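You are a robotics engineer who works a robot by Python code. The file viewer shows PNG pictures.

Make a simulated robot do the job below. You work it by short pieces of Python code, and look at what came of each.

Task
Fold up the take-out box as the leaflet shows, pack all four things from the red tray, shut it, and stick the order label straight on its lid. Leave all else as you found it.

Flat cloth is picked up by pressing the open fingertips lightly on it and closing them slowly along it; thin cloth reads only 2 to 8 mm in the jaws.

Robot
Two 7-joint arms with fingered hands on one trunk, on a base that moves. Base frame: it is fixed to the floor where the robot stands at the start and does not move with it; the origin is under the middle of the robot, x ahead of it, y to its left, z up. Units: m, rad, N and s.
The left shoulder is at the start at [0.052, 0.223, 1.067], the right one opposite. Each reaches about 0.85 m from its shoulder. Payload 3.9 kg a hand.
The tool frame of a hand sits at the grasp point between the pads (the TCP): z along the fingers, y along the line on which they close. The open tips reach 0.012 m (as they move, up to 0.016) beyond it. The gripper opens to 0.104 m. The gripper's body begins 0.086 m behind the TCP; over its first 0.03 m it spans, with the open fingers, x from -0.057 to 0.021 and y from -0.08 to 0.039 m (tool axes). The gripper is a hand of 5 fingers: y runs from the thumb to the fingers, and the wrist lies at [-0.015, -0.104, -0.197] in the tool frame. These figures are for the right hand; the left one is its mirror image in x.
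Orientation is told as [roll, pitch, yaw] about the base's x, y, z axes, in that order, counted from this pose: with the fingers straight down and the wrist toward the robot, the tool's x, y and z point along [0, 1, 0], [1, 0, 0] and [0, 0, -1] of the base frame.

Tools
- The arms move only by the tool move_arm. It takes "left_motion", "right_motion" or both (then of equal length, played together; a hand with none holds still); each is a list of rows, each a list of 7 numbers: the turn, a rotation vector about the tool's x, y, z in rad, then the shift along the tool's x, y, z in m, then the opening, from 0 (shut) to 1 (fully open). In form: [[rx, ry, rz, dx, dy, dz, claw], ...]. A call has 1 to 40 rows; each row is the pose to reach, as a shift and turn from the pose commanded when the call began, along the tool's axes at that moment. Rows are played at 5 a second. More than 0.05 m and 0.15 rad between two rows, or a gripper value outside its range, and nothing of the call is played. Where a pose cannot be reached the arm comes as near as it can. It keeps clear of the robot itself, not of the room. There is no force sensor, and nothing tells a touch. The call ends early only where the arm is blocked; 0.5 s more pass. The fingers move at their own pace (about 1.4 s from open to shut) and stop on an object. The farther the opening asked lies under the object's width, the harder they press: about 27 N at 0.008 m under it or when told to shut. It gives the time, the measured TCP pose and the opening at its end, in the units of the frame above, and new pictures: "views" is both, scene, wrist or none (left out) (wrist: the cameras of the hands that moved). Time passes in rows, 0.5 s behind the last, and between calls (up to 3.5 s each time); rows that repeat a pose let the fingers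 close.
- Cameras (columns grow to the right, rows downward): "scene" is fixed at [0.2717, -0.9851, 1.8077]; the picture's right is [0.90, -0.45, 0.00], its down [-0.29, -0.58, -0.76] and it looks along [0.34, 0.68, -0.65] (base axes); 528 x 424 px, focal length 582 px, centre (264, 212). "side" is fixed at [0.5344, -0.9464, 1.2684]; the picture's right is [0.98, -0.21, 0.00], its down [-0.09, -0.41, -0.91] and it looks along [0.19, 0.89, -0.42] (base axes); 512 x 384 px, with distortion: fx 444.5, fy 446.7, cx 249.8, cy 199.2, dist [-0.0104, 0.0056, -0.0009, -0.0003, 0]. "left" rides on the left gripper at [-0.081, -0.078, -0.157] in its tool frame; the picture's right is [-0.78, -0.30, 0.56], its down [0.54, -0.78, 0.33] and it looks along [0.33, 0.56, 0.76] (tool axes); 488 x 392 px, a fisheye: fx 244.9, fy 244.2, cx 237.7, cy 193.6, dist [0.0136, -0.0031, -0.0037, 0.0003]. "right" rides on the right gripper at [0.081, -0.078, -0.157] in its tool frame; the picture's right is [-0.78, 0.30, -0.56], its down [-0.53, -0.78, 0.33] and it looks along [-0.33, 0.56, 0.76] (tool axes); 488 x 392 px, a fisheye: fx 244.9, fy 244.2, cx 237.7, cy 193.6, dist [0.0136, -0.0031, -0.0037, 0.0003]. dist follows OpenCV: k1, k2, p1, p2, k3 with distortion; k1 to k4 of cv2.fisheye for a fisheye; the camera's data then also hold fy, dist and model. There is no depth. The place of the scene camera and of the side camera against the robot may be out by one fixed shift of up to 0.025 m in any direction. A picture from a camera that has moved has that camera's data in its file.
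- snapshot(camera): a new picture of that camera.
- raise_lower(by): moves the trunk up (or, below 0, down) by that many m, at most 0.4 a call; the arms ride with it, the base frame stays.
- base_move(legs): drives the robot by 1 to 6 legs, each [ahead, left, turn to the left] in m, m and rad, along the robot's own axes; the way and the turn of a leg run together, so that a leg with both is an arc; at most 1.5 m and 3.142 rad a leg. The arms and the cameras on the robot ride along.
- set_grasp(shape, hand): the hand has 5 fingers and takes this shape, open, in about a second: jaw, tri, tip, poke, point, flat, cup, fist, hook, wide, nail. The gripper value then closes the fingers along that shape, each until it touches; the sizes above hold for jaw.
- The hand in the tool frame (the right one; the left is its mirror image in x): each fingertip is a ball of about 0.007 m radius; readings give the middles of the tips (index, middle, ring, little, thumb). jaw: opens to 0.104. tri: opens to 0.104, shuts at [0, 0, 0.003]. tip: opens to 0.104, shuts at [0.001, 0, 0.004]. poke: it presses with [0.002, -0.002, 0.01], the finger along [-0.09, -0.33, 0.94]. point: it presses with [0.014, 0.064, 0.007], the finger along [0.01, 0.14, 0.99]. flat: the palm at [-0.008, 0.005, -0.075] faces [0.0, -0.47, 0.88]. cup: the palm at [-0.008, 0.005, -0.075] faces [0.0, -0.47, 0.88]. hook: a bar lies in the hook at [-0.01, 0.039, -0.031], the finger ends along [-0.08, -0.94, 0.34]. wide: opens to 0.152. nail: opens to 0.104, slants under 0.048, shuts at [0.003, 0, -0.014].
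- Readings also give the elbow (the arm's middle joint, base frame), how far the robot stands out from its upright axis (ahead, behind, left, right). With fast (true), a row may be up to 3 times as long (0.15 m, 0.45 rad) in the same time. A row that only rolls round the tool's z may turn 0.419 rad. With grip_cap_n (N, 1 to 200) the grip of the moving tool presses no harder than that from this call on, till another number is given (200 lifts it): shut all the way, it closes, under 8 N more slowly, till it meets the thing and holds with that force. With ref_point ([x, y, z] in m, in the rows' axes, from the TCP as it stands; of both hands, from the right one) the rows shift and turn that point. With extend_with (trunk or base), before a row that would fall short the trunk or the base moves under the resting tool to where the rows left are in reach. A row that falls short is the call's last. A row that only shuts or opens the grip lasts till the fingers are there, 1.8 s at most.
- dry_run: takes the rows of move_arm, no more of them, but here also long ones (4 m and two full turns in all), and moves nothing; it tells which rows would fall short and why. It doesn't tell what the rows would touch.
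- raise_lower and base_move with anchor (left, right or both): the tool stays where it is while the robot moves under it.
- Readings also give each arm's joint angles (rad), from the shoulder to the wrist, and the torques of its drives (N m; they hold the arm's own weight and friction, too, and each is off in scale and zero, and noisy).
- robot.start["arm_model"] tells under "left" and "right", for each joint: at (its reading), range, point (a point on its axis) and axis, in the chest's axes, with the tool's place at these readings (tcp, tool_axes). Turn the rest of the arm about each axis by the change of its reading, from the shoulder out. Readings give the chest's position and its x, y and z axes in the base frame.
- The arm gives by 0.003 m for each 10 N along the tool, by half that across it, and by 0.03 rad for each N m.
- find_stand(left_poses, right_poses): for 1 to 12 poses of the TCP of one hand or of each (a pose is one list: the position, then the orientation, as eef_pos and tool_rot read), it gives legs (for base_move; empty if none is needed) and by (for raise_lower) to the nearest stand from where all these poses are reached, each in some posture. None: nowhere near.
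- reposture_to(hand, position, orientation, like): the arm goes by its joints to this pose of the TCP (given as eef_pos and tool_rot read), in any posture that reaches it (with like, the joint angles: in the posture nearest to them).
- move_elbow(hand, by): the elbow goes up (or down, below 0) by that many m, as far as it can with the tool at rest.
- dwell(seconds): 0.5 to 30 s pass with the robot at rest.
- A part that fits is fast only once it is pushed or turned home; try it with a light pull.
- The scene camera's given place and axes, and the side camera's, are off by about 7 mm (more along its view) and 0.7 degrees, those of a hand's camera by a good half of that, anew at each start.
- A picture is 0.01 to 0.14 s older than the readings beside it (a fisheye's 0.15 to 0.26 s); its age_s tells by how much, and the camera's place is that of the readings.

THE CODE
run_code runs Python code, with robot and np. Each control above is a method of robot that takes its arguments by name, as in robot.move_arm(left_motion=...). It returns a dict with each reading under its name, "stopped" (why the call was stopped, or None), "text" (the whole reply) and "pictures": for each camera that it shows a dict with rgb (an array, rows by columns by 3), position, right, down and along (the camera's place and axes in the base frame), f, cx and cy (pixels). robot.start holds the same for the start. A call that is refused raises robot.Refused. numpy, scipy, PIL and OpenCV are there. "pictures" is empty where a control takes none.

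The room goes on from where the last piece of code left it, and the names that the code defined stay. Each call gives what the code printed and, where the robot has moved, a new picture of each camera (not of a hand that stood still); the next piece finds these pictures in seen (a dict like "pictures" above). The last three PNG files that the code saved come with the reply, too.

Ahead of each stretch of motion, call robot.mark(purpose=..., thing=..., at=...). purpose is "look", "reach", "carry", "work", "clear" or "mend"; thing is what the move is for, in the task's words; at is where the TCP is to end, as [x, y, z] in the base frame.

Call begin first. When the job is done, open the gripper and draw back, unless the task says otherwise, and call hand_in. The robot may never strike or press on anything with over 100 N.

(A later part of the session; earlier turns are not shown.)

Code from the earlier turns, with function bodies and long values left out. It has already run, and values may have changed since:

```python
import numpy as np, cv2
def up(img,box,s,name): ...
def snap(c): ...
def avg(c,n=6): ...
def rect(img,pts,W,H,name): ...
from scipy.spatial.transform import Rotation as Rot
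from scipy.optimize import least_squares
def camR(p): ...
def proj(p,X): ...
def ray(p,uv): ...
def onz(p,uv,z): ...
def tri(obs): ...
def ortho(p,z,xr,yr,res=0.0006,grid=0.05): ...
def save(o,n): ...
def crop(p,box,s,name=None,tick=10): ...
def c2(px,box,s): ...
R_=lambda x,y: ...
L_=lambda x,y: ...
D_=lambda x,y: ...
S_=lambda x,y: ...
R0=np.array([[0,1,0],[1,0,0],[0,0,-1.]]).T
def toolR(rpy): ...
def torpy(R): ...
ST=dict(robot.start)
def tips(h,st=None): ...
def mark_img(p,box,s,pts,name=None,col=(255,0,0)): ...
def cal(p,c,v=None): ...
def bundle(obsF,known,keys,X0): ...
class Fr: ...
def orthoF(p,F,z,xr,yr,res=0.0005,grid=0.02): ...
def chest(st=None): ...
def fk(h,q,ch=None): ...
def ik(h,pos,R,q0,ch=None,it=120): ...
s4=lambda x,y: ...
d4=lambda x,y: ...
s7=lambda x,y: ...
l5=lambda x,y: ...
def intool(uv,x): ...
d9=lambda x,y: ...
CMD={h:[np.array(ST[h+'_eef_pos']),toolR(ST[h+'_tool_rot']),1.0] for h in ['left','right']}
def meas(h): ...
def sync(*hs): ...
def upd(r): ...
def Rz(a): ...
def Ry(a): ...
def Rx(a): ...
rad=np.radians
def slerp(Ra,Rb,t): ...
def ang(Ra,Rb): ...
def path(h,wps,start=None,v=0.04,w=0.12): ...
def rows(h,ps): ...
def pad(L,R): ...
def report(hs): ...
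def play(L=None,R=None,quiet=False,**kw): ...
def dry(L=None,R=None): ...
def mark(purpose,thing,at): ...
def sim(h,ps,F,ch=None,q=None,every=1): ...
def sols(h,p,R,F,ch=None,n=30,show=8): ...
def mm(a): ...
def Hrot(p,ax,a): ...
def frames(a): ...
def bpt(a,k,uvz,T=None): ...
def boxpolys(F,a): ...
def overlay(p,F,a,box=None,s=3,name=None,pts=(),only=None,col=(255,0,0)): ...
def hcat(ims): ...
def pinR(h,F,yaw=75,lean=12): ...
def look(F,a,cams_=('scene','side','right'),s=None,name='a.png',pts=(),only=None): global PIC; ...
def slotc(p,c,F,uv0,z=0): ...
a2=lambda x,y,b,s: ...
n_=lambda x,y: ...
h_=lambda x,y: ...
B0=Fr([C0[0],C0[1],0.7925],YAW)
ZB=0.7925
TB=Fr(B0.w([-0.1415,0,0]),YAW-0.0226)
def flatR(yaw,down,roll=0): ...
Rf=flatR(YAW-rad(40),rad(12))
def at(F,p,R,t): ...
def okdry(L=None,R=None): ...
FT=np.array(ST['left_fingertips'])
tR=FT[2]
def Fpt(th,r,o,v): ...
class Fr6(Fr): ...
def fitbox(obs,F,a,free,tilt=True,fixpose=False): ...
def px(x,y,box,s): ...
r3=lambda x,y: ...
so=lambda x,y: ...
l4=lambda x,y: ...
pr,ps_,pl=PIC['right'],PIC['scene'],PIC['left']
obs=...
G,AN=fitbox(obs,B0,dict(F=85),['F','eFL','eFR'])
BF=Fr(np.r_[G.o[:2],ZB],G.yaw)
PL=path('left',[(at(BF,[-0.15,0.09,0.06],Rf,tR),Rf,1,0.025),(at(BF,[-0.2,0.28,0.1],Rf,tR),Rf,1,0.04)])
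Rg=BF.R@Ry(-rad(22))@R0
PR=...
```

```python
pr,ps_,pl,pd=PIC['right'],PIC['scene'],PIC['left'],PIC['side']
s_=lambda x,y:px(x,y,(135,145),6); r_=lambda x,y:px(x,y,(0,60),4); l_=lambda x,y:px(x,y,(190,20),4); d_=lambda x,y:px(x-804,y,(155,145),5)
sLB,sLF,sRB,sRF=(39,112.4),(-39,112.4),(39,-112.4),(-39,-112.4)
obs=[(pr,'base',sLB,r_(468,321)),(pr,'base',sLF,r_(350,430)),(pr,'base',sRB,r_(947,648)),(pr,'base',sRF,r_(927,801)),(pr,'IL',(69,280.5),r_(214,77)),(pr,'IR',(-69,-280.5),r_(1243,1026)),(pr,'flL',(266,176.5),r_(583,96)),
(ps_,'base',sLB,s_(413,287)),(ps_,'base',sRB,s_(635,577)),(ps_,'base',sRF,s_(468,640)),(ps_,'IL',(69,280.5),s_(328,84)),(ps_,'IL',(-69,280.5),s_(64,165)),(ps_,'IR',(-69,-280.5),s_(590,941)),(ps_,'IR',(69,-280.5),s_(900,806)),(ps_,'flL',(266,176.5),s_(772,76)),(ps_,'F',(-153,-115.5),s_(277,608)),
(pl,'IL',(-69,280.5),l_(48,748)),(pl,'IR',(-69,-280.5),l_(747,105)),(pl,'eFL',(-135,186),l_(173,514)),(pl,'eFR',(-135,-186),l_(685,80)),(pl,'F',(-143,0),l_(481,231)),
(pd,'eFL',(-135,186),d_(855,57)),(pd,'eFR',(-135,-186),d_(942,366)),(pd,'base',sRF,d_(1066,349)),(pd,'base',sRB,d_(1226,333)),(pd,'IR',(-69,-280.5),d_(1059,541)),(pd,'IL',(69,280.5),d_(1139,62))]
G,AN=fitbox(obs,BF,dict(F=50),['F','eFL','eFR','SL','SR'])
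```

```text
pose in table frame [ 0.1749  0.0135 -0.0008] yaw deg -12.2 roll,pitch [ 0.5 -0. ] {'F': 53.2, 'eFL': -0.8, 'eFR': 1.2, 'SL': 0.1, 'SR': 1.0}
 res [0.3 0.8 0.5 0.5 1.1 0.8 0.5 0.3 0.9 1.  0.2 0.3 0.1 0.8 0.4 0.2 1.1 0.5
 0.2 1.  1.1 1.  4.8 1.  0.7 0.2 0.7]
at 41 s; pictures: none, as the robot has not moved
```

```python
BF=Fr(np.r_[G.o[:2],ZB],G.yaw); TY=TB.yaw
B1=Fr(TB.w([0.05,0.072,0]),TY)
def stance(F,u,v,dyaw,dz=0):
    x,y,hd=ST['robot x, y, heading']; cp,cR=chest(); Rr=Rz(F.yaw+dyaw-hd); o=F.w([u,v,0]);o[2]=0
    return (o+Rr@(cp-[x,y,0])+[0,0,dz],Rr@cR)
def leg(F,u,v,dyaw):
    x,y,hd=ST['robot x, y, heading']; d=(F.w([u,v,0])-[x,y,0])@Rz(hd); t=F.yaw+dyaw-hd
    if abs(t)>1e-3:
        M=np.array([[np.sin(t),np.cos(t)-1],[1-np.cos(t),np.sin(t)]])/t; d=np.linalg.solve(M,d[:2])
    return [float(d[0]),float(d[1]),float(t)]
def pinchF(F,th,r=0.05,v=-0.032,extra=0,dz=0): return (F.w(Fpt(th,r,0,v)+[0,0,dz]),F.R@Ry(rad(th-90+extra))@R0)
tM=FT[1]; tMr=tM*[-1,1,1]
def Bpt(th,r,o,v): t=rad(th); return np.array([0.075+r*np.cos(t)+o*np.sin(t),v,-0.001+r*np.sin(t)-o*np.cos(t)])
def lidpush(F,th,yaw,down,roll,r=0.105,v=0.085):
    R=F.R@Ry(-rad(roll))@flatR(rad(yaw),rad(down)); return (at(F,Bpt(th,r,0.009,v),R,tM),R,1)
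for st in [(-0.42,0.03,-25,0),(-0.42,0.03,-18,-0.03)]:
    ch=stance(B1,st[0],st[1],rad(st[2]),st[3]); print(st)
    Rpf=flatR(TY+rad(88),rad(28))
    sim('right',[pinchF(BF,53,extra=9)+(0,),pinchF(BF,118,extra=12)+(0,),pinchF(B1,88)+(0,),pinchF(B1,88,dz=0.12,extra=-12)+(0,),pinchF(B1,88)+(0,),(at(B1,[0,0,0.1],flatR(TY+rad(45),rad(40)),tMr),flatR(TY+rad(45),rad(40)),1),(at(B1,[0,0,0.007],Rpf,tMr),Rpf,1)],B1,ch)
    sim('left',[tuple(CMD['left']),lidpush(B1,10,-85,15,0),lidpush(B1,45,-88,5,40),lidpush(B1,90,-90,0,80),lidpush(B1,118,-90,0,105)],B1,ch)
print(leg(B1,-0.42,0.03,rad(-22)))
```

```text
(-0.42, 0.03, -25, 0)
0 e0.000 [ 0.74  0.17 -1.43  1.81 -0.37 -1.39  1.32] tcp [ 0.016 -0.068  0.039] wr [-0.168 -0.043  0.164] el [-0.32  -0.303  0.134]
1 e0.001 [ 1.31 -0.38 -1.21  0.37  1.06 -1.52  0.51] tcp [ 0.068 -0.079  0.043] wr [ 0.111 -0.105  0.261] el [-0.181 -0.176  0.3  ]
2 e0.000 [ 0.99  0.19 -1.52  2.03  0.34 -1.57  1.26] tcp [-0.076 -0.032  0.049] wr [-0.188 -0.047  0.242] el [-0.275 -0.333  0.195]
3 e0.000 [ 1.15  0.15 -1.41  2.25  0.33 -1.79  1.3 ] tcp [-0.076 -0.032  0.169] wr [-0.225 -0.047  0.335] el [-0.245 -0.333  0.238]
4 e0.000 [ 0.99  0.19 -1.51  2.03  0.33 -1.58  1.26] tcp [-0.076 -0.032  0.049] wr [-0.188 -0.047  0.242] el [-0.275 -0.333  0.193]
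5 e0.000 [ 1.23  0.49 -1.57  2.04  0.92 -0.9   0.43] tcp [-0.082 -0.067  0.073] wr [-0.155 -0.161  0.263] el [-0.305 -0.424  0.272]
6 e0.000 [ 1.05  0.25 -1.45  1.06  2.08 -1.04 -1.53] tcp [-0.014 -0.097 -0.041] wr [-0.005 -0.252  0.12 ] el [-0.275 -0.353  0.212]
0 e0.000 [-1.11  0.25  0.62  2.26  2.02 -0.51 -1.5 ] tcp [-0.102  0.264  0.027] wr [-0.243  0.397  0.139] el [-0.528  0.424  0.239]
1 e0.000 [ 0.41  0.77 -0.3   0.89  2.08 -1.24 -1.77] tcp [ 0.162  0.168 -0.06 ] wr [0.16  0.355 0.062] el [-0.123  0.381  0.165]
2 e0.000 [ 0.31  0.7  -0.06  0.99  2.17 -1.26 -2.45] tcp [ 0.198  0.155 -0.005] wr [0.148 0.361 0.068] el [-0.144  0.377  0.146]
3 e0.000 [ 0.09  0.64  0.21  1.35  2.15 -1.29 -2.97] tcp [0.169 0.148 0.078] wr [0.103 0.361 0.105] el [-0.198  0.389  0.123]
4 e0.060 [ 0.25  0.09  0.87  1.57  1.57 -1.86 -2.98] tcp [0.121 0.148 0.108] wr [0.049 0.36  0.106] el [-0.221  0.229  0.066]
(-0.42, 0.03, -18, -0.03)
0 e0.000 [ 0.75  0.25 -1.36  1.95 -0.34 -1.53  1.3 ] tcp [ 0.016 -0.068  0.039] wr [-0.168 -0.043  0.164] el [-0.288 -0.316  0.11 ]
1 e0.000 [ 1.18 -0.16 -0.91  0.79  0.79 -1.76  0.65] tcp [ 0.068 -0.079  0.043] wr [ 0.111 -0.103  0.261] el [-0.168 -0.217  0.23 ]
2 e0.000 [ 0.79  0.22 -1.25  2.14  0.23 -1.77  1.09] tcp [-0.076 -0.032  0.049] wr [-0.188 -0.047  0.242] el [-0.272 -0.311  0.12 ]
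3 e0.000 [ 1.02  0.15 -1.2   2.33  0.27 -1.99  1.15] tcp [-0.076 -0.032  0.169] wr [-0.225 -0.047  0.335] el [-0.219 -0.305  0.176]
4 e0.000 [ 0.77  0.21 -1.22  2.14  0.21 -1.78  1.06] tcp [-0.076 -0.032  0.049] wr [-0.188 -0.047  0.242] el [-0.277 -0.306  0.114]
5 e0.000 [ 0.91  0.55 -1.13  2.17  0.87 -1.22  0.31] tcp [-0.082 -0.067  0.073] wr [-0.155 -0.161  0.263] el [-0.304 -0.408  0.172]
6 e0.000 [ 0.9   0.41 -1.14  1.3   1.82 -1.12 -1.32] tcp [-0.014 -0.097 -0.041] wr [-0.005 -0.252  0.12 ] el [-0.28  -0.373  0.157]
0 e0.000 [-1.12  0.5   0.58  2.34  1.91 -0.38 -1.28] tcp [-0.102  0.264  0.027] wr [-0.243  0.397  0.139] el [-0.525  0.47   0.224]
1 e0.000 [ 0.6   0.7  -0.45  0.87  2.04 -1.27 -1.7 ] tcp [ 0.162  0.168 -0.06 ] wr [0.16  0.355 0.062] el [-0.13   0.383  0.145]
2 e0.000 [ 0.5   0.66 -0.23  0.98  2.14 -1.26 -2.38] tcp [ 0.198  0.155 -0.005] wr [0.148 0.361 0.068] el [-0.149  0.381  0.126]
3 e0.000 [ 0.28  0.65  0.01  1.34  2.15 -1.26 -2.9 ] tcp [0.169 0.148 0.078] wr [0.103 0.361 0.105] el [-0.198  0.397  0.103]
4 e0.039 [ 0.32  0.1   0.69  1.57  1.57 -1.81 -2.98] tcp [0.121 0.148 0.108] wr [0.05  0.36  0.106] el [-0.223  0.244  0.044]
[0.07308224883279202, 0.04383250434047197, -0.3829506040603307]
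at 41 s; pictures: none, as the robot has not moved
```

```python
B1=Fr(TB.w([0.06,0.072,0]),TY)
def tostance(F,st,p,R):
    x,y,hd=ST['robot x, y, heading']; o=F.w([st[0],st[1],0]);o[2]=0; Rr=Rz(hd-(F.yaw+rad(st[2])))
    return np.array([x,y,0])+Rr@(p-o),Rr@R
def drytest(h,poses,F=None,st=None,n=420):
    ps=[(tostance(F,st,p[0],p[1]) if st else (p[0],p[1]))+(p[2] if len(p)>2 else 0.5,) for p in poses]
    t=robot.dry_run(**{h+'_motion':rows(h,ps)})['text']; print(t.split('\n')[0][:n])
def pinchT(F,th,r=0.05,v=-0.032,extra=0,dz=0,side=0):
    p,R=pinchF(F,th,r,v,extra,dz); return p,R@Ry(rad(side))
def pinR(h,F,yaw=75,lean=12):
    g=1 if h=='right' else -1
    return F.R@Rz(g*rad(yaw))@Rx(0)@Ry(-rad(0.8))@R0@Ry(-g*rad(lean))*1
print((B0.R.T@pinR('right',B0,75,12)).round(2)); print((B1.R.T@pinchT(B1,90,side=30)[1]).round(2))
st=(-0.43,0.03,-25); ch=stance(B1,st[0],st[1],rad(st[2]))
for side in [0,25]:
  for th,ex,dz in [(53,5,0),(53,-10,0.11),(67,0,0.11)]:
    P_=[pinchT(BF,53,extra=5,side=side)+(0,),pinchT(B1,th,extra=ex,dz=dz,side=side)+(0,)]
    print(side,th,ex,dz); sim('right',P_[1:],B1,ch); drytest('right',P_,B1,st,250)
P_=[(B1.w([-0.015,0.02,0.01]),pinR('right',B1,88,36),1)]
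sim('right',P_,B1,ch); drytest('right',P_,B1,st)
```

```text
[[-0.94  0.26  0.2 ]
 [ 0.26  0.97 -0.04]
 [-0.21  0.01 -0.98]]
[[ 0.    1.    0.  ]
 [ 0.87  0.    0.5 ]
 [ 0.5   0.   -0.87]]
0 53 5 0
0 e0.000 [ 0.61  0.33 -1.61  2.13 -0.59 -1.38  1.3 ] tcp [-0.105 -0.032  0.039] wr [-0.298 -0.047  0.151] el [-0.391 -0.333  0.114]
every row is in reach
0 53 -10 0.11
0 e0.000 [ 0.71  0.3  -1.64  2.31 -0.76 -1.5   1.25] tcp [-0.105 -0.032  0.149] wr [-0.32  -0.047  0.207] el [-0.363 -0.337  0.131]
every row is in reach
0 67 0 0.11
0 e0.000 [ 0.82  0.16 -1.36  2.32 -0.09 -1.75  1.06] tcp [-0.094 -0.032  0.155] wr [-0.267 -0.047  0.296] el [-0.31  -0.311  0.154]
every row is in reach
25 53 5 0
0 e0.000 [ 0.48  0.55 -1.38  2.13 -0.47 -0.73  1.47] tcp [-0.105 -0.032  0.039] wr [-0.285 -0.129  0.13 ] el [-0.458 -0.378  0.122]
every row is in reach
25 53 -10 0.11
0 e0.000 [ 0.56  0.57 -1.38  2.33 -0.63 -0.81  1.48] tcp [-0.105 -0.032  0.149] wr [-0.302 -0.129  0.19 ] el [-0.445 -0.39   0.135]
every row is in reach
25 67 0 0.11
0 e0.000 [ 0.7   0.43 -1.18  2.36  0.15 -1.18  1.18] tcp [-0.094 -0.032  0.155] wr [-0.258 -0.129  0.273] el [-0.383 -0.374  0.145]
every row is in reach
0 e0.000 [ 1.43  0.1  -2.05  1.69  0.48 -0.39  0.18] tcp [-0.015  0.02   0.01 ] wr [-0.123 -0.083  0.177] el [-0.224 -0.333  0.315]
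every row is in reach
at 41 s; pictures: scene, side
```

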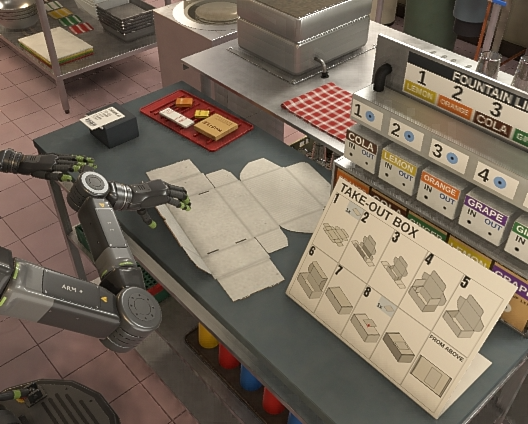

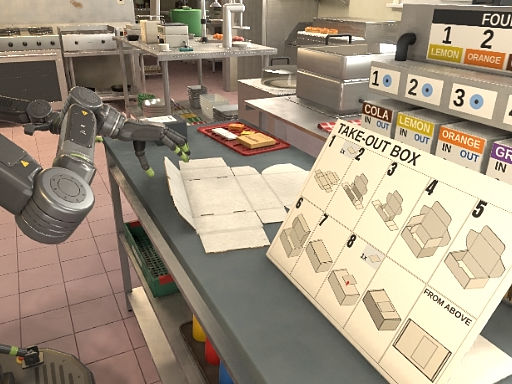

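```python
lg=leg(B1,-0.43,0.03,rad(-25)); print(lg)
mark('reach','front wall of the take-out box',CMD['right'][0])
r=upd(robot.base_move(legs=[lg],anchor='both'))
report(['left','right']); print(ST['time'],B1.l(np.r_[ST['robot x, y, heading'][:2],0]),ST['robot x, y, heading'][2]-TY)
sync('left','right')
```

```text
[0.07203865165210699, 0.04581249397123351, -0.4353104816201606]
left pos [0.3678 0.3672 0.8224] err mm [-1.   2.4  2.5] rot err [ 0.    -0.002  0.   ] w 0.096 q [-1.14  0.27  0.62  2.27  2.06 -0.49 -1.52]
right pos [0.5524 0.0639 0.9021] err mm [-1.1  0.9 -0.4] rot err [-0.005 -0.001 -0.004] w 0.0762 q [ 0.83  0.17 -1.3   2.01 -0.11 -1.59  1.14]
45.3 [-0.4320956   0.03000722 -0.7925    ] -0.43102183137842176
at 45 s; pictures: scene, side
```

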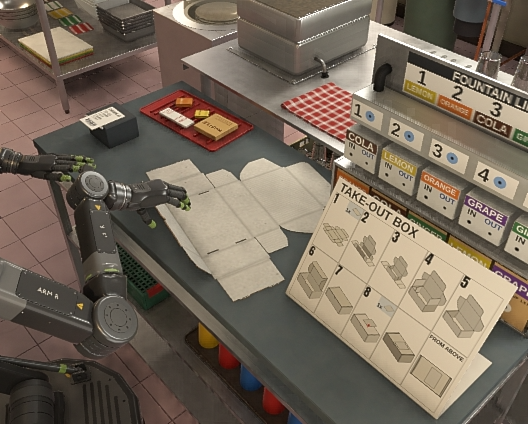

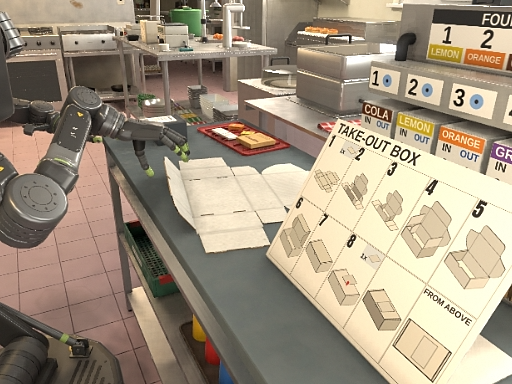

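```python
B1=Fr(TB.w([0.06,-0.03,0]),TY)
Rl=flatR(TY-rad(80),rad(22))
PL=path('left',[(at(TB,[0.12,0.27,0.12],flatR(TY-rad(60),rad(18)),tM),flatR(TY-rad(60),rad(18)),1,0.035),(at(B1,[0.19,0.215,0.09],Rl,tM),Rl,1,0.03)])
pa=pinchT(BF,53,r=0.097,extra=4,side=25); pb=pinchT(BF,53,r=0.052,extra=4,side=25)
PR=path('right',[pa+(0.45,0.02),pb+(0.35,0.012)]); PR+=[pb+(0.0,)]
PL=PL+[PL[-1]]*max(0,len(PR)-len(PL)); PR=[PR[0]]*0+PR
print(len(PL),len(PR)); sim('left',PL,TB,every=3)
if okdry(PL,PR):
    mark('reach','front wall of the take-out box',PR[-1][0])
    play(PL,PR+[PR[-1]]*2); print(BF.l(tips('right')).round(4))
```

```text
10 9
0 e0.000 [-1.13  0.48  0.64  2.22  2.09 -0.46 -1.45] tcp [-0.022  0.339  0.036] wr [-0.149  0.482  0.153] el [-0.427  0.55   0.254]
3 e0.000 [-1.01  0.96  0.68  1.97  2.25 -0.61 -1.38] tcp [0.067 0.34  0.056] wr [-0.01   0.504  0.187] el [-0.28   0.607  0.279]
6 e0.000 [-0.5   1.28  0.15  1.68  2.47 -0.67 -1.53] tcp [0.145 0.307 0.044] wr [0.099 0.477 0.182] el [-0.158  0.593  0.294]
9 e0.000 [ 0.4   1.09 -0.46  1.24  2.21 -1.04 -1.47] tcp [0.223 0.274 0.032] wr [0.208 0.444 0.176] el [-0.077  0.525  0.24 ]
left pos [0.6501 0.3729 0.8268] err mm [-0.7 -1.4  2.1] rot err [ 0.002  0.004 -0.006] w 0.096 q [ 0.29  0.93 -0.11  1.28  1.92 -1.2  -1.35]
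right pos [0.566  0.0747 0.8355] err mm [-0.   0.9  2.5] rot err [-0.004  0.001  0.   ] w 0.0102 q [ 0.6   0.39 -1.28  1.88 -0.44 -0.81  1.53]
[[-0.0947 -0.024   0.0487]
 [-0.0929 -0.0398  0.0418]
 [-0.0907 -0.0554  0.0398]
 [-0.0902 -0.0749  0.0448]
 [-0.1157 -0.0293  0.0339]]
at 48 s; pictures: scene, right, left, side
```

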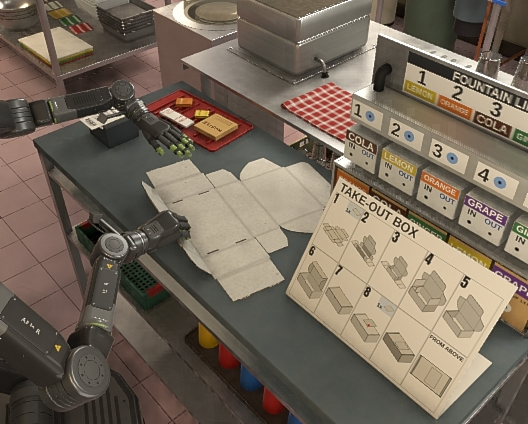

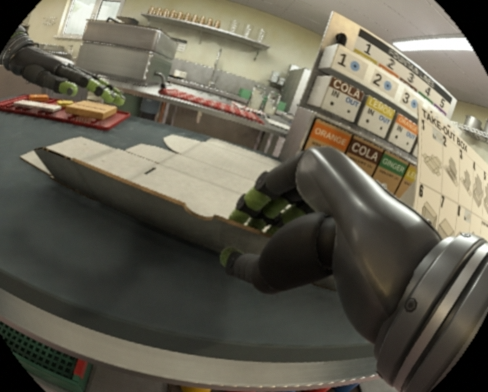

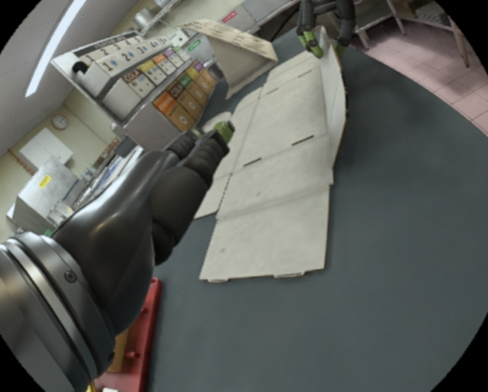

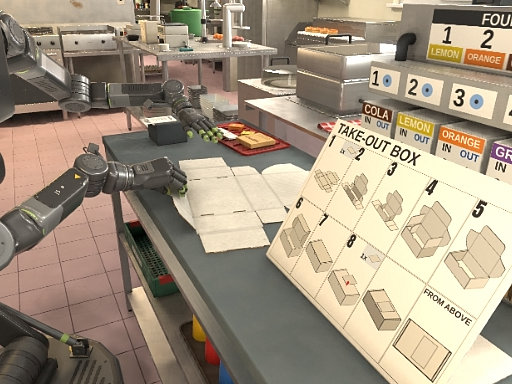

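```python
r=robot.snapshot(camera='right'); print([k for k in r])
save(hcat([crop(r['pictures']['right'],(170,150,330,320),5),crop(snap('left'),(270,0,370,100),7)]),'a.png')
```

```text
['stopped', 'text', 'taken', 'pictures']
at 48 s; pictures: a.png
```

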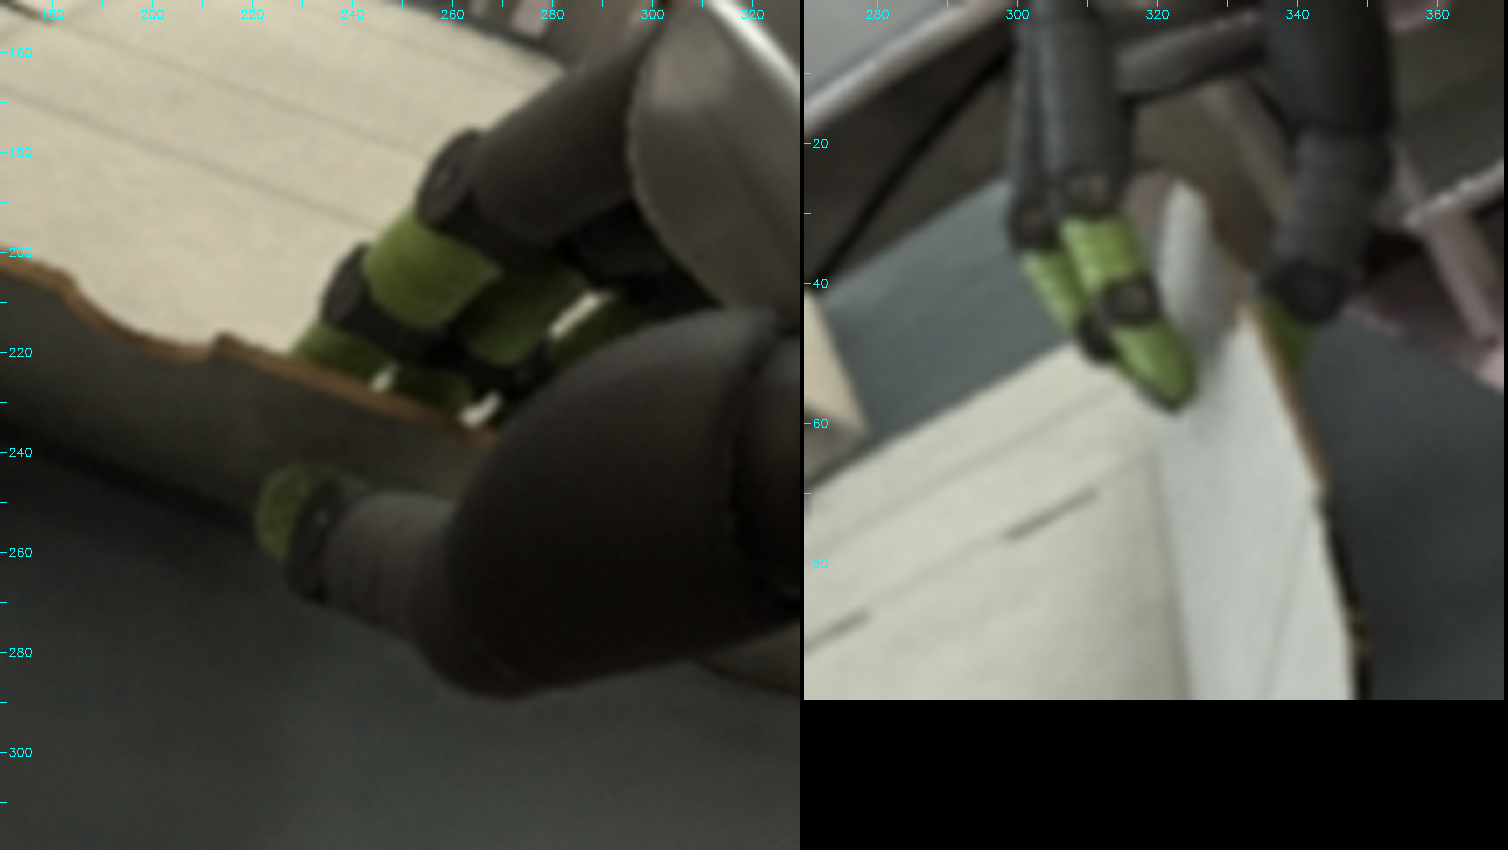

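```python
PR=[pb+(0.0,)]*2
PR+=path('right',[pinchT(B1,53,r=0.052,extra=0,dz=0.012,side=25)+(0,0.018),pinchT(B1,53,r=0.052,extra=-6,dz=0.115,side=25)+(0,0.02)],start=PR[-1],w=0.04)
if okdry(None,PR):
    mark('work','take-out box',PR[-1][0])
    play(R=PR); print(ST['right_fingertips'])
    look(Fr6(B1.w([0,0,0.095]),TY,0,rad(14)),dict(F=40),('scene','side','left'))
```

```text
right pos [ 0.4752 -0.0195  0.948 ] err mm [-0.9 -0.7 -0. ] rot err [ 0.001  0.001 -0.001] w 0.0001 q [ 0.61  0.92 -1.22  2.38 -0.41 -0.58  1.57]
[[0.008, 0.0061, 0.004], [-0.0097, 0.0042, 0.0029], [-0.0272, 0.0007, -0.0005], [-0.0412, 0.0017, -0.0133], [0.0025, -0.0063, 0.0024]]
at 52 s; pictures: scene, right, side
```

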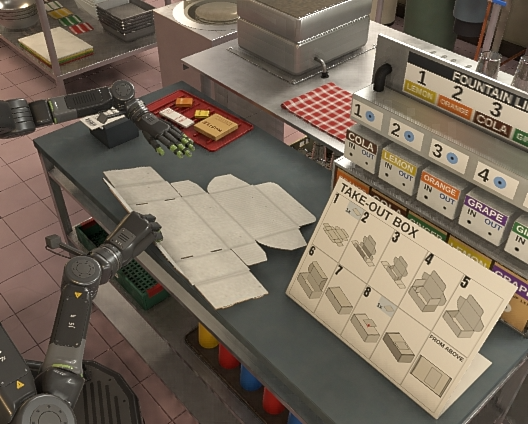

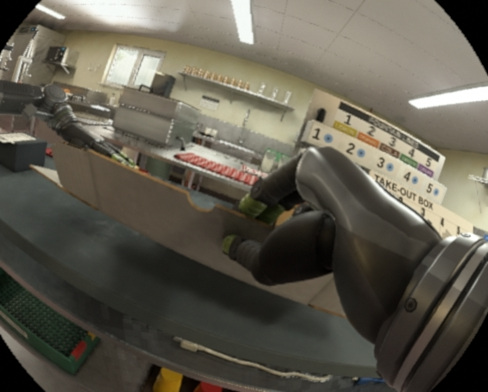

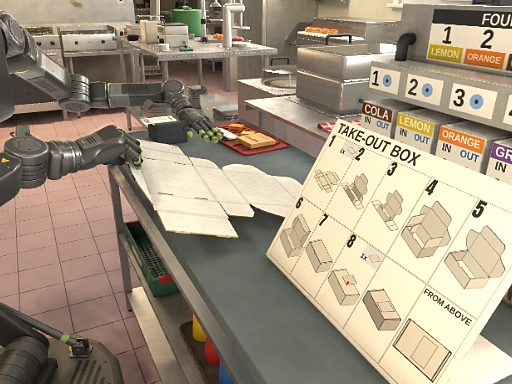

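```python
PIC={c:cal(avg(c,3),c) for c in ['scene','side','left','right']}
save(hcat([crop(PIC['scene'],(95,155,325,320),4),crop(PIC['side'],(120,120,320,260),4)]),'a.png')
crop(PIC['left'],(170,0,488,260),4,'b.png')
```

```text
at 52 s; pictures: a.png, b.png
```

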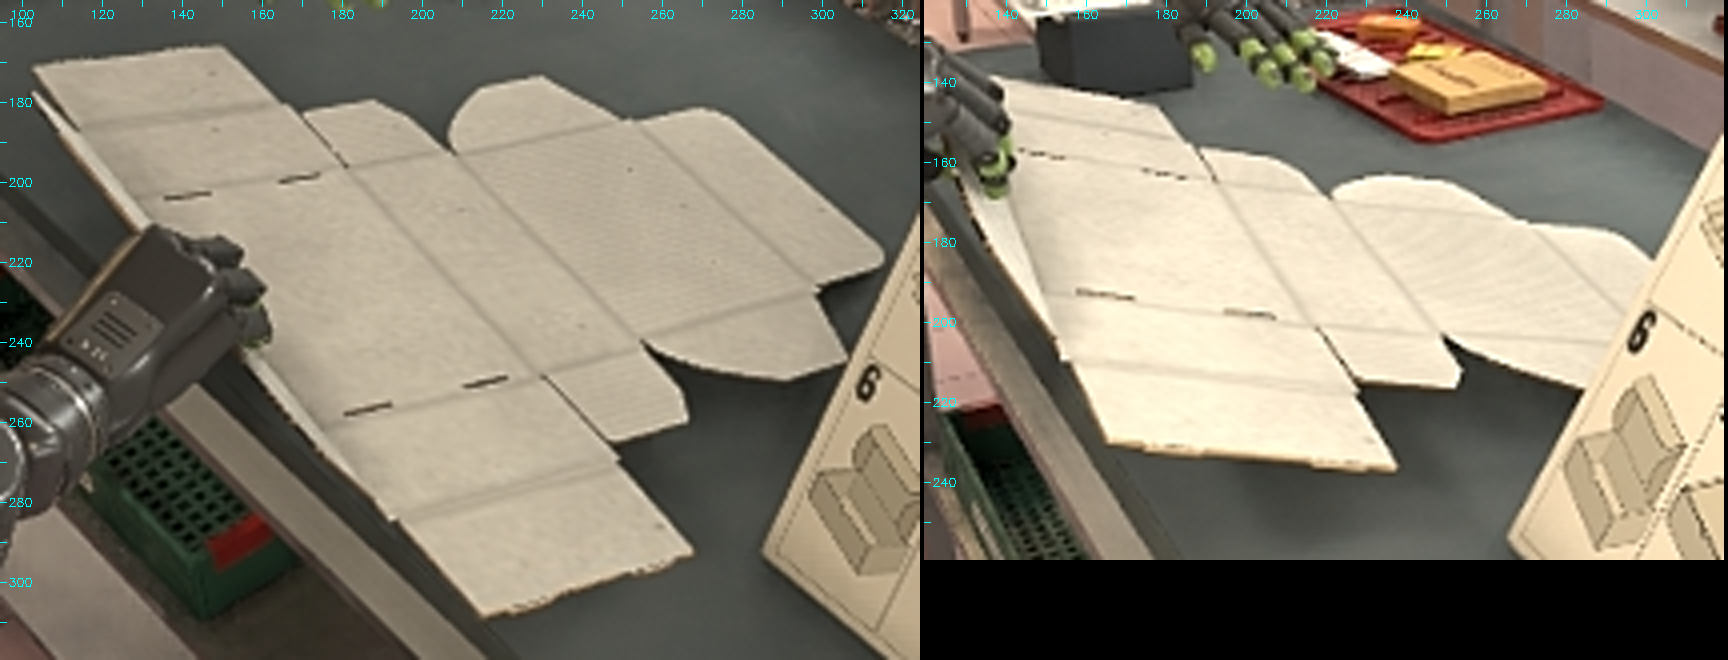

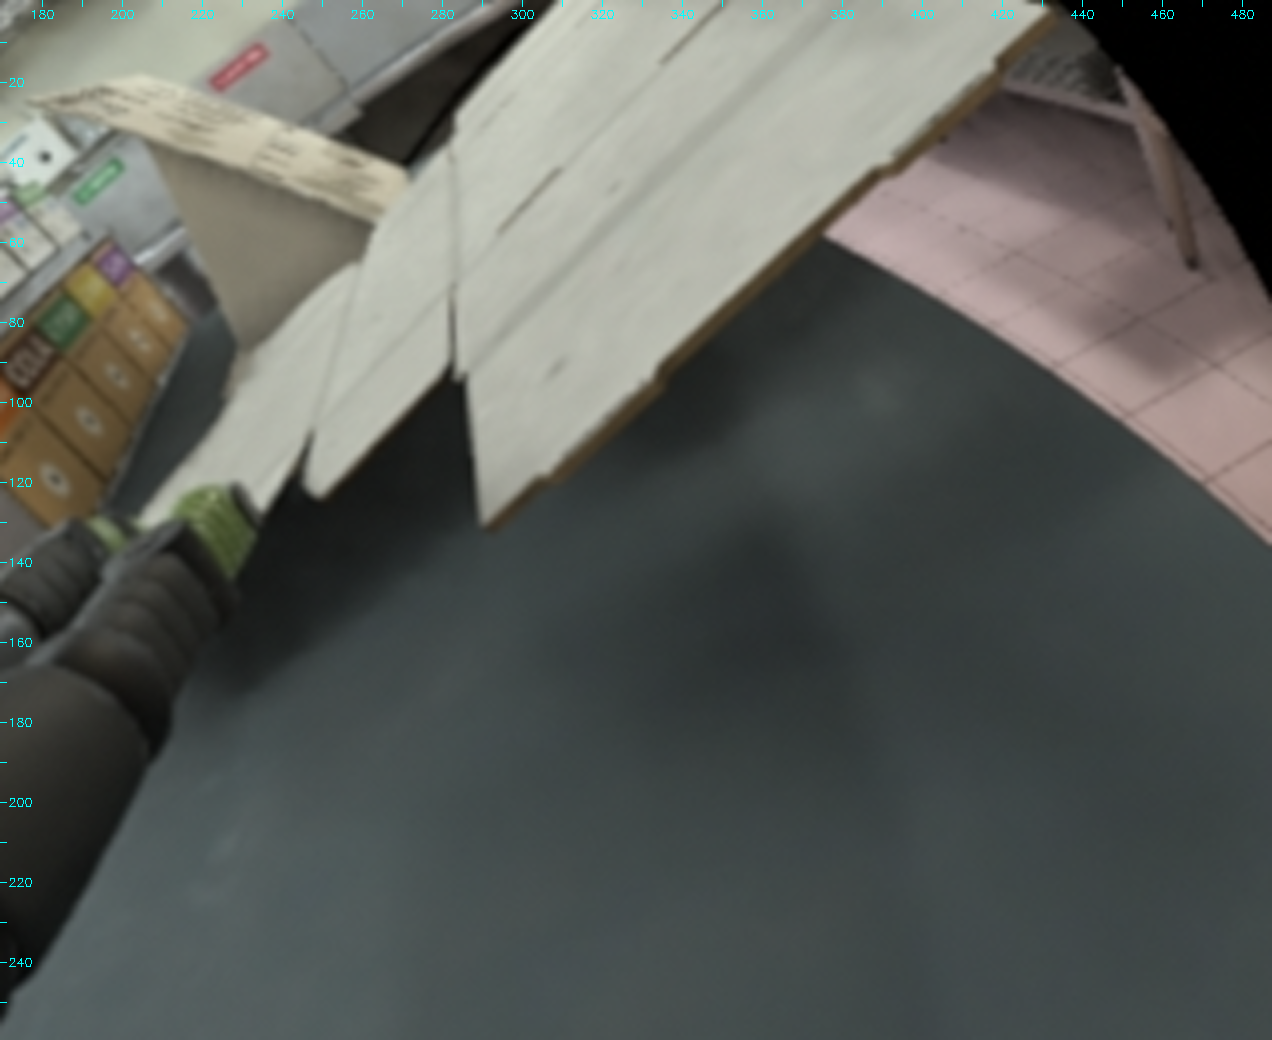

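```python
LAY={}
def comp(items,name,ims=None):
    out=[];x=0;LAY[name]=[]
    for i,(c,box,s) in enumerate(items):
        im=ims[i] if ims else crop(PIC[c],box,s); LAY[name].append((x,x+im.shape[1],PIC[c],box,s)); x+=im.shape[1]+4; out.append(im)
    return hcat(out)
def show(items,name,F=None,a=None,pts=(),only=None):
    ims=[overlay(PIC[c],F,a,box=box,s=s,pts=pts,only=only) for c,box,s in items] if F is not None else None
    save(comp(items,name,ims),name)
def pk(name,x,y):
    for x0,x1,p,box,s in LAY[name]:
        if x0<=x<x1: return p,px(x-x0,y,box,s)
def OB(name,lst): return [(pk(name,x,y)[0],k,q,pk(name,x,y)[1]) for k,q,x,y in lst]
def grab(*cs):
    for c in cs or ['scene','side','left','right']: PIC[c]=cal(avg(c,3),c)
def fitbox(obs,F,a,free,tilt=0.003,fixpose=False):
    rx0,ry0=getattr(F,'rx',0),getattr(F,'ry',0)
    def mk(x): return Fr6(F.o+x[:3],F.yaw+x[3],rx0+x[4],ry0+x[5]),{**a,**{k:x[6+i] for i,k in enumerate(free)}}
    def res(x):
        G,b=mk(x);T=frames(b)
        r=[proj(p,G.w(bpt(b,k,q,T)))-uv for p,k,q,uv in obs]
        pr=[(G.o[2]-ZB)/tilt,G.rx/(tilt*10),G.ry/(tilt*10)]+list(x[[0,1,3]]/(1e-5 if fixpose else 1))
        return np.r_[np.ravel(r),pr,(x[6:]-[a.get(k,0) for k in free])/200]
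    s=least_squares(res,np.r_[np.zeros(6),[a.get(k,0) for k in free]],loss='soft_l1',f_scale=1.5,x_scale=np.r_[.01,.01,.01,.05,.05,.05,[5]*len(free)])
    G,b=mk(s.x)
    print('pose in table frame',TB.l(G.o).round(4),'yaw deg',round(np.degrees(G.yaw-TB.yaw),1),'roll,pitch',np.degrees([G.rx,G.ry]).round(1),{k:round(float(b[k]),1) for k in free})
    print(' res',np.round(np.linalg.norm(s.fun[:2*len(obs)].reshape(-1,2),axis=1),1))
    return G,b
comp([('scene',(95,155,325,320),4),('side',(120,120,320,260),4)],'a.png');comp([('left',(170,0,488,260),4)],'b.png')
tLB,tLF,tRB,tRF=(69,280.5),(-69,280.5),(69,-280.5),(-69,-280.5)
obs=OB('a.png',[('base',sLB,299,179),('base',sLF,188,197),('base',sRB,486,383),('base',sRF,368,410),('IL',tLB,224,45),('IL',tLF,32,67),('IR',tRF,483,617),('IR',tRB,695,551),('flL',(266,176.5),544,75),('flR',(266,-176.5),848,360),('eBR',(136,-186),689,421),('lid',(153,108.5),455,154),('lid',(153,-108.5),643,341),('lid',(298,-105),820,288),('tuck',(367,-98),885,259),('eFL',(-135,186),34,91),
('base',sRF,1105,295),('base',sRB,1250,314),('IR',tRF,1107,441),('IR',tRB,1397,467),('eBR',(136,-186),1456,386),('lid',(153,-108.5),1442,334),('lid',(153,108.5),1331,196),('IL',tLB,1158,103)])+OB('b.png',[('IL',tLB,483,524),('eBL',(136,186),320,498),('base',sLB,529,200)])
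G,AN=fitbox(obs,Fr6(B1.w([0,0,0.095]),TY,0,rad(14)),dict(F=40),['F','B','lid','tuck','SL','SR'],tilt=1)
for k,q in [('base',(-74.5,0)),('IL',tLB),('eBL',(136,186)),('lid',(153,108.5)),('flL',(174,145)),('flL',(217,177)),('flL',(266,177)),('lid',(220,100)),('tuck',(372,86))]: print(k,q,B1.l(G.w(bpt(AN,k,q))).round(3))
print(B1.l(PIC['left']['position']),B1.l(tips('left')).round(3))
```

```text
pose in table frame [ 0.051  -0.0386  0.0885] yaw deg -6.5 roll,pitch [ 0.2 15.7] {'F': 49.6, 'B': 1.5, 'lid': 1.2, 'tuck': -1.2, 'SL': 0.1, 'SR': 0.1}
 res [0.4 0.2 0.3 0.2 0.3 0.1 0.8 0.1 0.6 1.  0.9 0.2 0.8 0.4 2.1 1.3 0.6 0.4
 0.5 0.6 1.3 0.8 0.7 0.5 0.4 1.  0.5]
base (-74.5, 0) [-0.08  -0.001  0.109]
IL (69, 280.5) [0.089 0.263 0.071]
eBL (136, 186) [0.143 0.161 0.054]
lid (153, 108.5) [0.15  0.083 0.049]
flL (174, 145) [0.175 0.116 0.045]
flL (217, 177) [0.22  0.144 0.035]
flL (266, 177) [0.267 0.138 0.024]
lid (220, 100) [0.214 0.067 0.034]
tuck (372, 86) [ 0.359  0.036 -0.002]
[0.06067048 0.41960431 0.15021841] [[0.164 0.222 0.093]
 [0.189 0.215 0.089]
 [0.209 0.227 0.093]
 [0.226 0.257 0.092]
 [0.128 0.26  0.098]]
at 52 s; pictures: none, as the robot has not moved
```

```python
p,R,_=CMD['right']; Rq=Rz(rad(6.5))@R
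PR=path('right',[(p,Rq,0)],w=0.03)
Ra=flatR(TY-rad(85),rad(25)); Rb=flatR(TY-rad(92),rad(14))
PL=path('left',[(at(B1,[0.18,0.203,0.014],Ra,tM),Ra,1,0.018),(at(B1,[0.185,0.088,0.011],Rb,tM),Rb,1,0.018)])
pe=pinchT(B1,53,r=0.052,extra=4,dz=0.002,side=25)
PR=PR+[PR[-1]]*(len(PL)-len(PR))
PR+=path('right',[(pe[0]+TB.R@[0.004,0,0],Rz(rad(6.5))@pe[1],0,0.02)],start=PR[-1])
sim('left',PL,TB,every=4)
if okdry(PL,PR):
    mark('reach','lid of the take-out box',PL[-1][0])
    play(PL,PR); print(B1.l(tips('left')).round(3))
    grab(); show([('scene',(110,140,330,320),4),('side',(130,110,310,270),4)],'a.png',B1,dict(F=53,B=10))
```

```text
0 e0.000 [ 0.33  0.9  -0.14  1.2   1.9  -1.22 -1.41] tcp [0.223 0.272 0.014] wr [0.212 0.441 0.16 ] el [-0.085  0.493  0.189]
4 e0.000 [ 0.44  0.78 -0.23  0.99  1.84 -1.27 -1.58] tcp [ 0.223  0.251 -0.041] wr [0.226 0.418 0.107] el [-0.068  0.455  0.171]
8 e0.000 [ 0.57  0.64 -0.28  0.82  1.84 -1.31 -1.69] tcp [ 0.231  0.188 -0.051] wr [0.244 0.368 0.08 ] el [-0.045  0.406  0.161]
11 e0.000 [ 0.69  0.53 -0.3   0.61  1.84 -1.35 -1.81] tcp [ 0.237  0.141 -0.059] wr [0.259 0.33  0.06 ] el [-0.024  0.36   0.165]
left pos [0.6973 0.2488 0.7332] err mm [-0.5 -1.1 -0.3] rot err [ 0.001  0.    -0.   ] w 0.096 q [ 0.67  0.53 -0.27  0.66  1.82 -1.35 -1.78]
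right pos [ 0.4817 -0.0152  0.8383] err mm [1.7 2.6 3.3] rot err [ 0.001 -0.003  0.006] w 0.0001 q [ 0.6   0.86 -1.31  2.1  -0.34 -0.32  1.54]
[[0.162 0.099 0.009]
 [0.184 0.088 0.007]
 [0.207 0.096 0.01 ]
 [0.229 0.121 0.006]
 [0.134 0.145 0.009]]
at 56 s; pictures: scene, right, left, side, a.png
```

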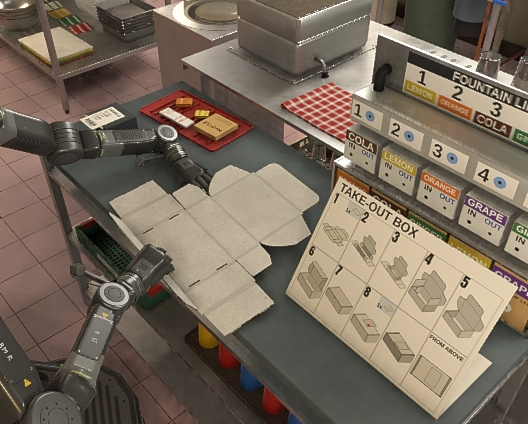

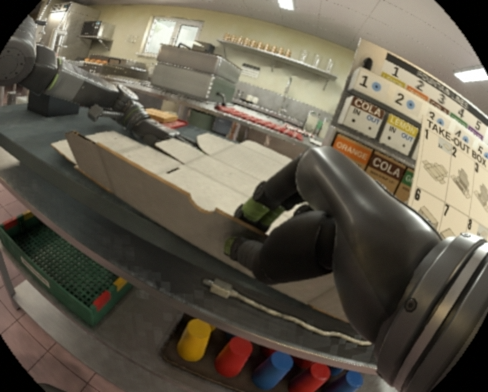

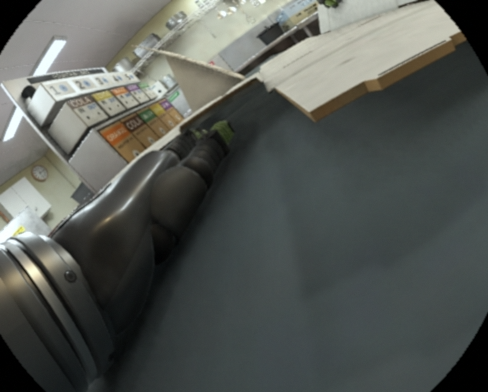

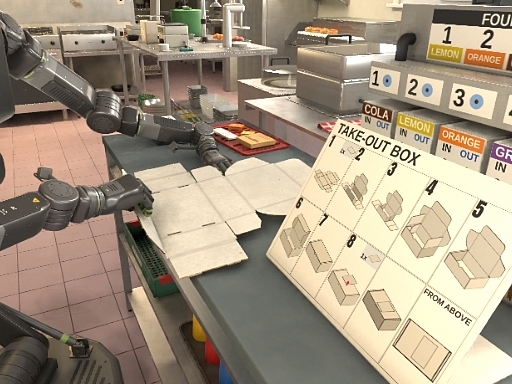

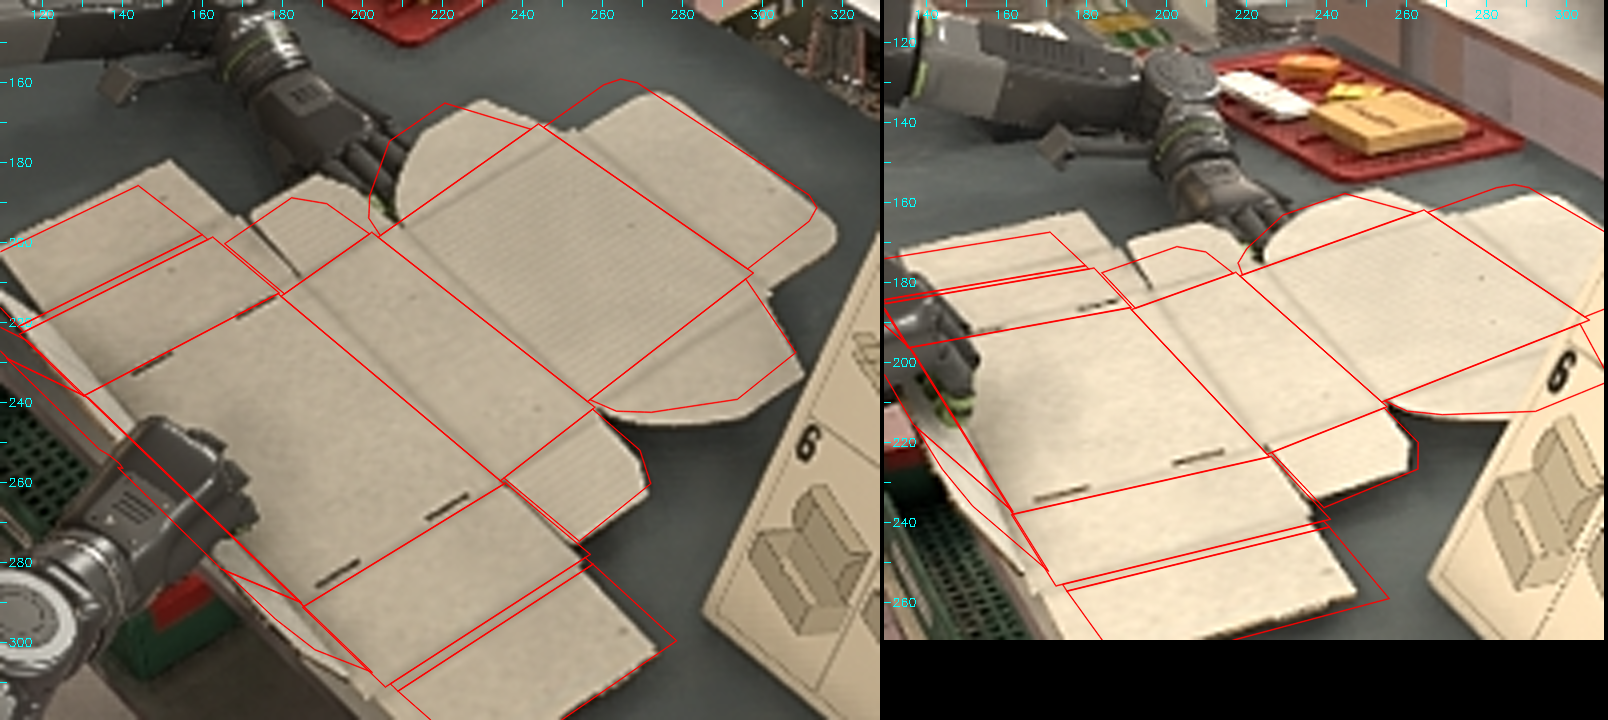

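```python
obs=OB('a.png',[('base',sLB,257,308),('base',sLF,152,364),('base',sRB,447,507),('base',sRF,337,574),('IL',tLB,170,159),('IR',tRB,659,650),('flL',(266,176.5),483,99),('flR',(266,-176.5),805,375),('lid',(153,-108.5),594,408),('lid',(298,-105),769,292),('tuck',(367,-98),838,236),
('base',sRF,1061,494),('base',sRB,1198,458),('base',sLB,1098,305),('IR',tRB,1358,594),('IL',tLB,1086,210),('lid',(153,-108.5),1387,402),('flL',(266,176.5),1384,187)])
G,AN=fitbox(obs,B1,dict(F=53),['B','lid','SL','SR','flL'],tilt=1)
for q in [(-74.5,119),(-74.5,-119),(75,119),(75,-119)]: print(TB.l(G.w(bpt(AN,'base',q))).round(3))
print(ST['left_joint torques'],ST['right_joint torques'])
```

```text
pose in table frame [ 0.0633 -0.0315  0.0045] yaw deg -4.6 roll,pitch [ 0.5 -5.7] {'B': 1.2, 'lid': 0.2, 'SL': 0.7, 'SR': 0.7, 'flL': 5.3}
 res [0.3 0.2 0.4 0.4 0.3 0.4 0.3 0.6 0.1 0.5 1.8 0.5 0.1 0.7 0.1 0.6 0.9 1.7]
[-0.001  0.093 -0.002]
[-0.02  -0.144 -0.004]
[0.147 0.081 0.013]
[ 0.128 -0.156  0.011]
[14.1, 5.45, 2.7, 5.62, 1.12, -0.7, -0.34] [8.02, 6.0, 4.46, 6.41, -0.22, 0.1, -0.05]
at 56 s; pictures: none, as the robot has not moved
```

```python
B2=Fr(TB.w([0.0635,-0.0315,0]),G.yaw)
def pinR(h,F,yaw=75,lean=12):
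    g=1 if h=='right' else -1
    R=F.R@Rz(g*rad(yaw))@R0@Ry(-g*rad(lean))
    d=R@np.array([0.006*g,0.1176,0.001]); ax=np.cross(d,[0,0,1]); ax/=np.linalg.norm(ax)
    return Rot.from_rotvec(-ax*np.arcsin(d[2]/np.linalg.norm(d))).as_matrix()@R
Rp=pinR('right',B2,88,36)
JT=np.array([[0.0064,0.0585,0.0029],[-0.0113,0.0589,0.0036],[-0.0282,0.0597,-0.0001],[-0.0435,0.0575,-0.0194],[0.0004,-0.0591,0.002]])
print((JT@(B2.R.T@Rp).T).round(4))
zt=0.0075-(Rp@JT[0])[2]; print(zt)
p,R,_=CMD['right']; pin2=np.array([-0.008,0.02,0])
PR=[(p,R,0.3)]+path('right',[(p-R[:,2]*0.05,R,0.4,0.025),(B2.w([-0.10,-0.02,0.115]),slerp(R,Rp,0.35),0.5,0.03),(B2.w([-0.03,0.015,0.085]),slerp(R,Rp,0.85),1,0.03),(B2.w(pin2+[0,0,zt+0.02]),Rp,1,0.02),(B2.w(pin2+[0,0,zt-0.006]),Rp,1,0.007)],start=(p,R,0.3),w=0.14)
sim('right',PR,B2,every=4)
if okdry(None,PR):
    mark('reach','base of the take-out box',PR[-1][0])
    play(R=PR); print(B2.l(tips('right')).round(4),B2.l(tips('left')).round(4),ST['right_joint torques'])
    grab(); show([('scene',(110,140,330,320),4),('right',(0,20,340,392),2)],'a.png',B2,dict(F=53,B=14))
```

```text
[[-0.0014  0.0588 -0.0039]
 [ 0.0133  0.0583  0.0059]
 [ 0.0248  0.0582  0.0188]
 [ 0.0258  0.0551  0.0433]
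 [-0.0012 -0.059  -0.004 ]]
0.011446688855077169
0 e0.000 [ 0.6   0.86 -1.31  2.1  -0.34 -0.33  1.54] tcp [-0.103 -0.039  0.043] wr [-0.262 -0.169  0.13 ] el [-0.467 -0.385  0.187]
4 e0.000 [ 0.97  0.95 -1.56  2.24 -0.12 -0.38  1.33] tcp [-0.111 -0.042  0.098] wr [-0.258 -0.178  0.197] el [-0.435 -0.417  0.255]
8 e0.000 [ 1.43  0.72 -1.9   2.15  0.1  -0.37  0.99] tcp [-0.077 -0.008  0.105] wr [-0.202 -0.143  0.232] el [-0.336 -0.398  0.326]
12 e0.000 [ 1.71  0.41 -2.16  1.94  0.17 -0.27  0.79] tcp [-0.03   0.015  0.085] wr [-0.141 -0.103  0.239] el [-0.256 -0.335  0.397]
16 e0.000 [ 1.63  0.27 -2.24  1.76  0.09 -0.22  0.69] tcp [-0.008  0.02   0.025] wr [-0.115 -0.087  0.189] el [-0.228 -0.299  0.374]
19 e0.000 [ 1.57  0.27 -2.22  1.72  0.05 -0.21  0.68] tcp [-0.008  0.02   0.005] wr [-0.115 -0.087  0.17 ] el [-0.229 -0.299  0.355]
right pos [0.5635 0.0564 0.8027] err mm [ 0.9 -0.4  4.8] rot err [0.001 0.    0.002] w 0.1019 q [ 1.58  0.28 -2.23  1.73  0.02 -0.21  0.71]
[[-0.0069  0.079   0.0074]
 [ 0.0058  0.0778  0.0155]
 [ 0.0169  0.0775  0.0289]
 [ 0.0185  0.0742  0.0529]
 [-0.0068 -0.0406  0.008 ]] [[0.1502 0.1144 0.0064]
 [0.1726 0.1042 0.0056]
 [0.1931 0.1147 0.0041]
 [0.2145 0.1407 0.0063]
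 [0.119  0.1575 0.0088]] [10.42, 0.91, 3.31, -1.02, 0.01, -0.03, 0.04]
at 62 s; pictures: scene, right, side, a.png
```

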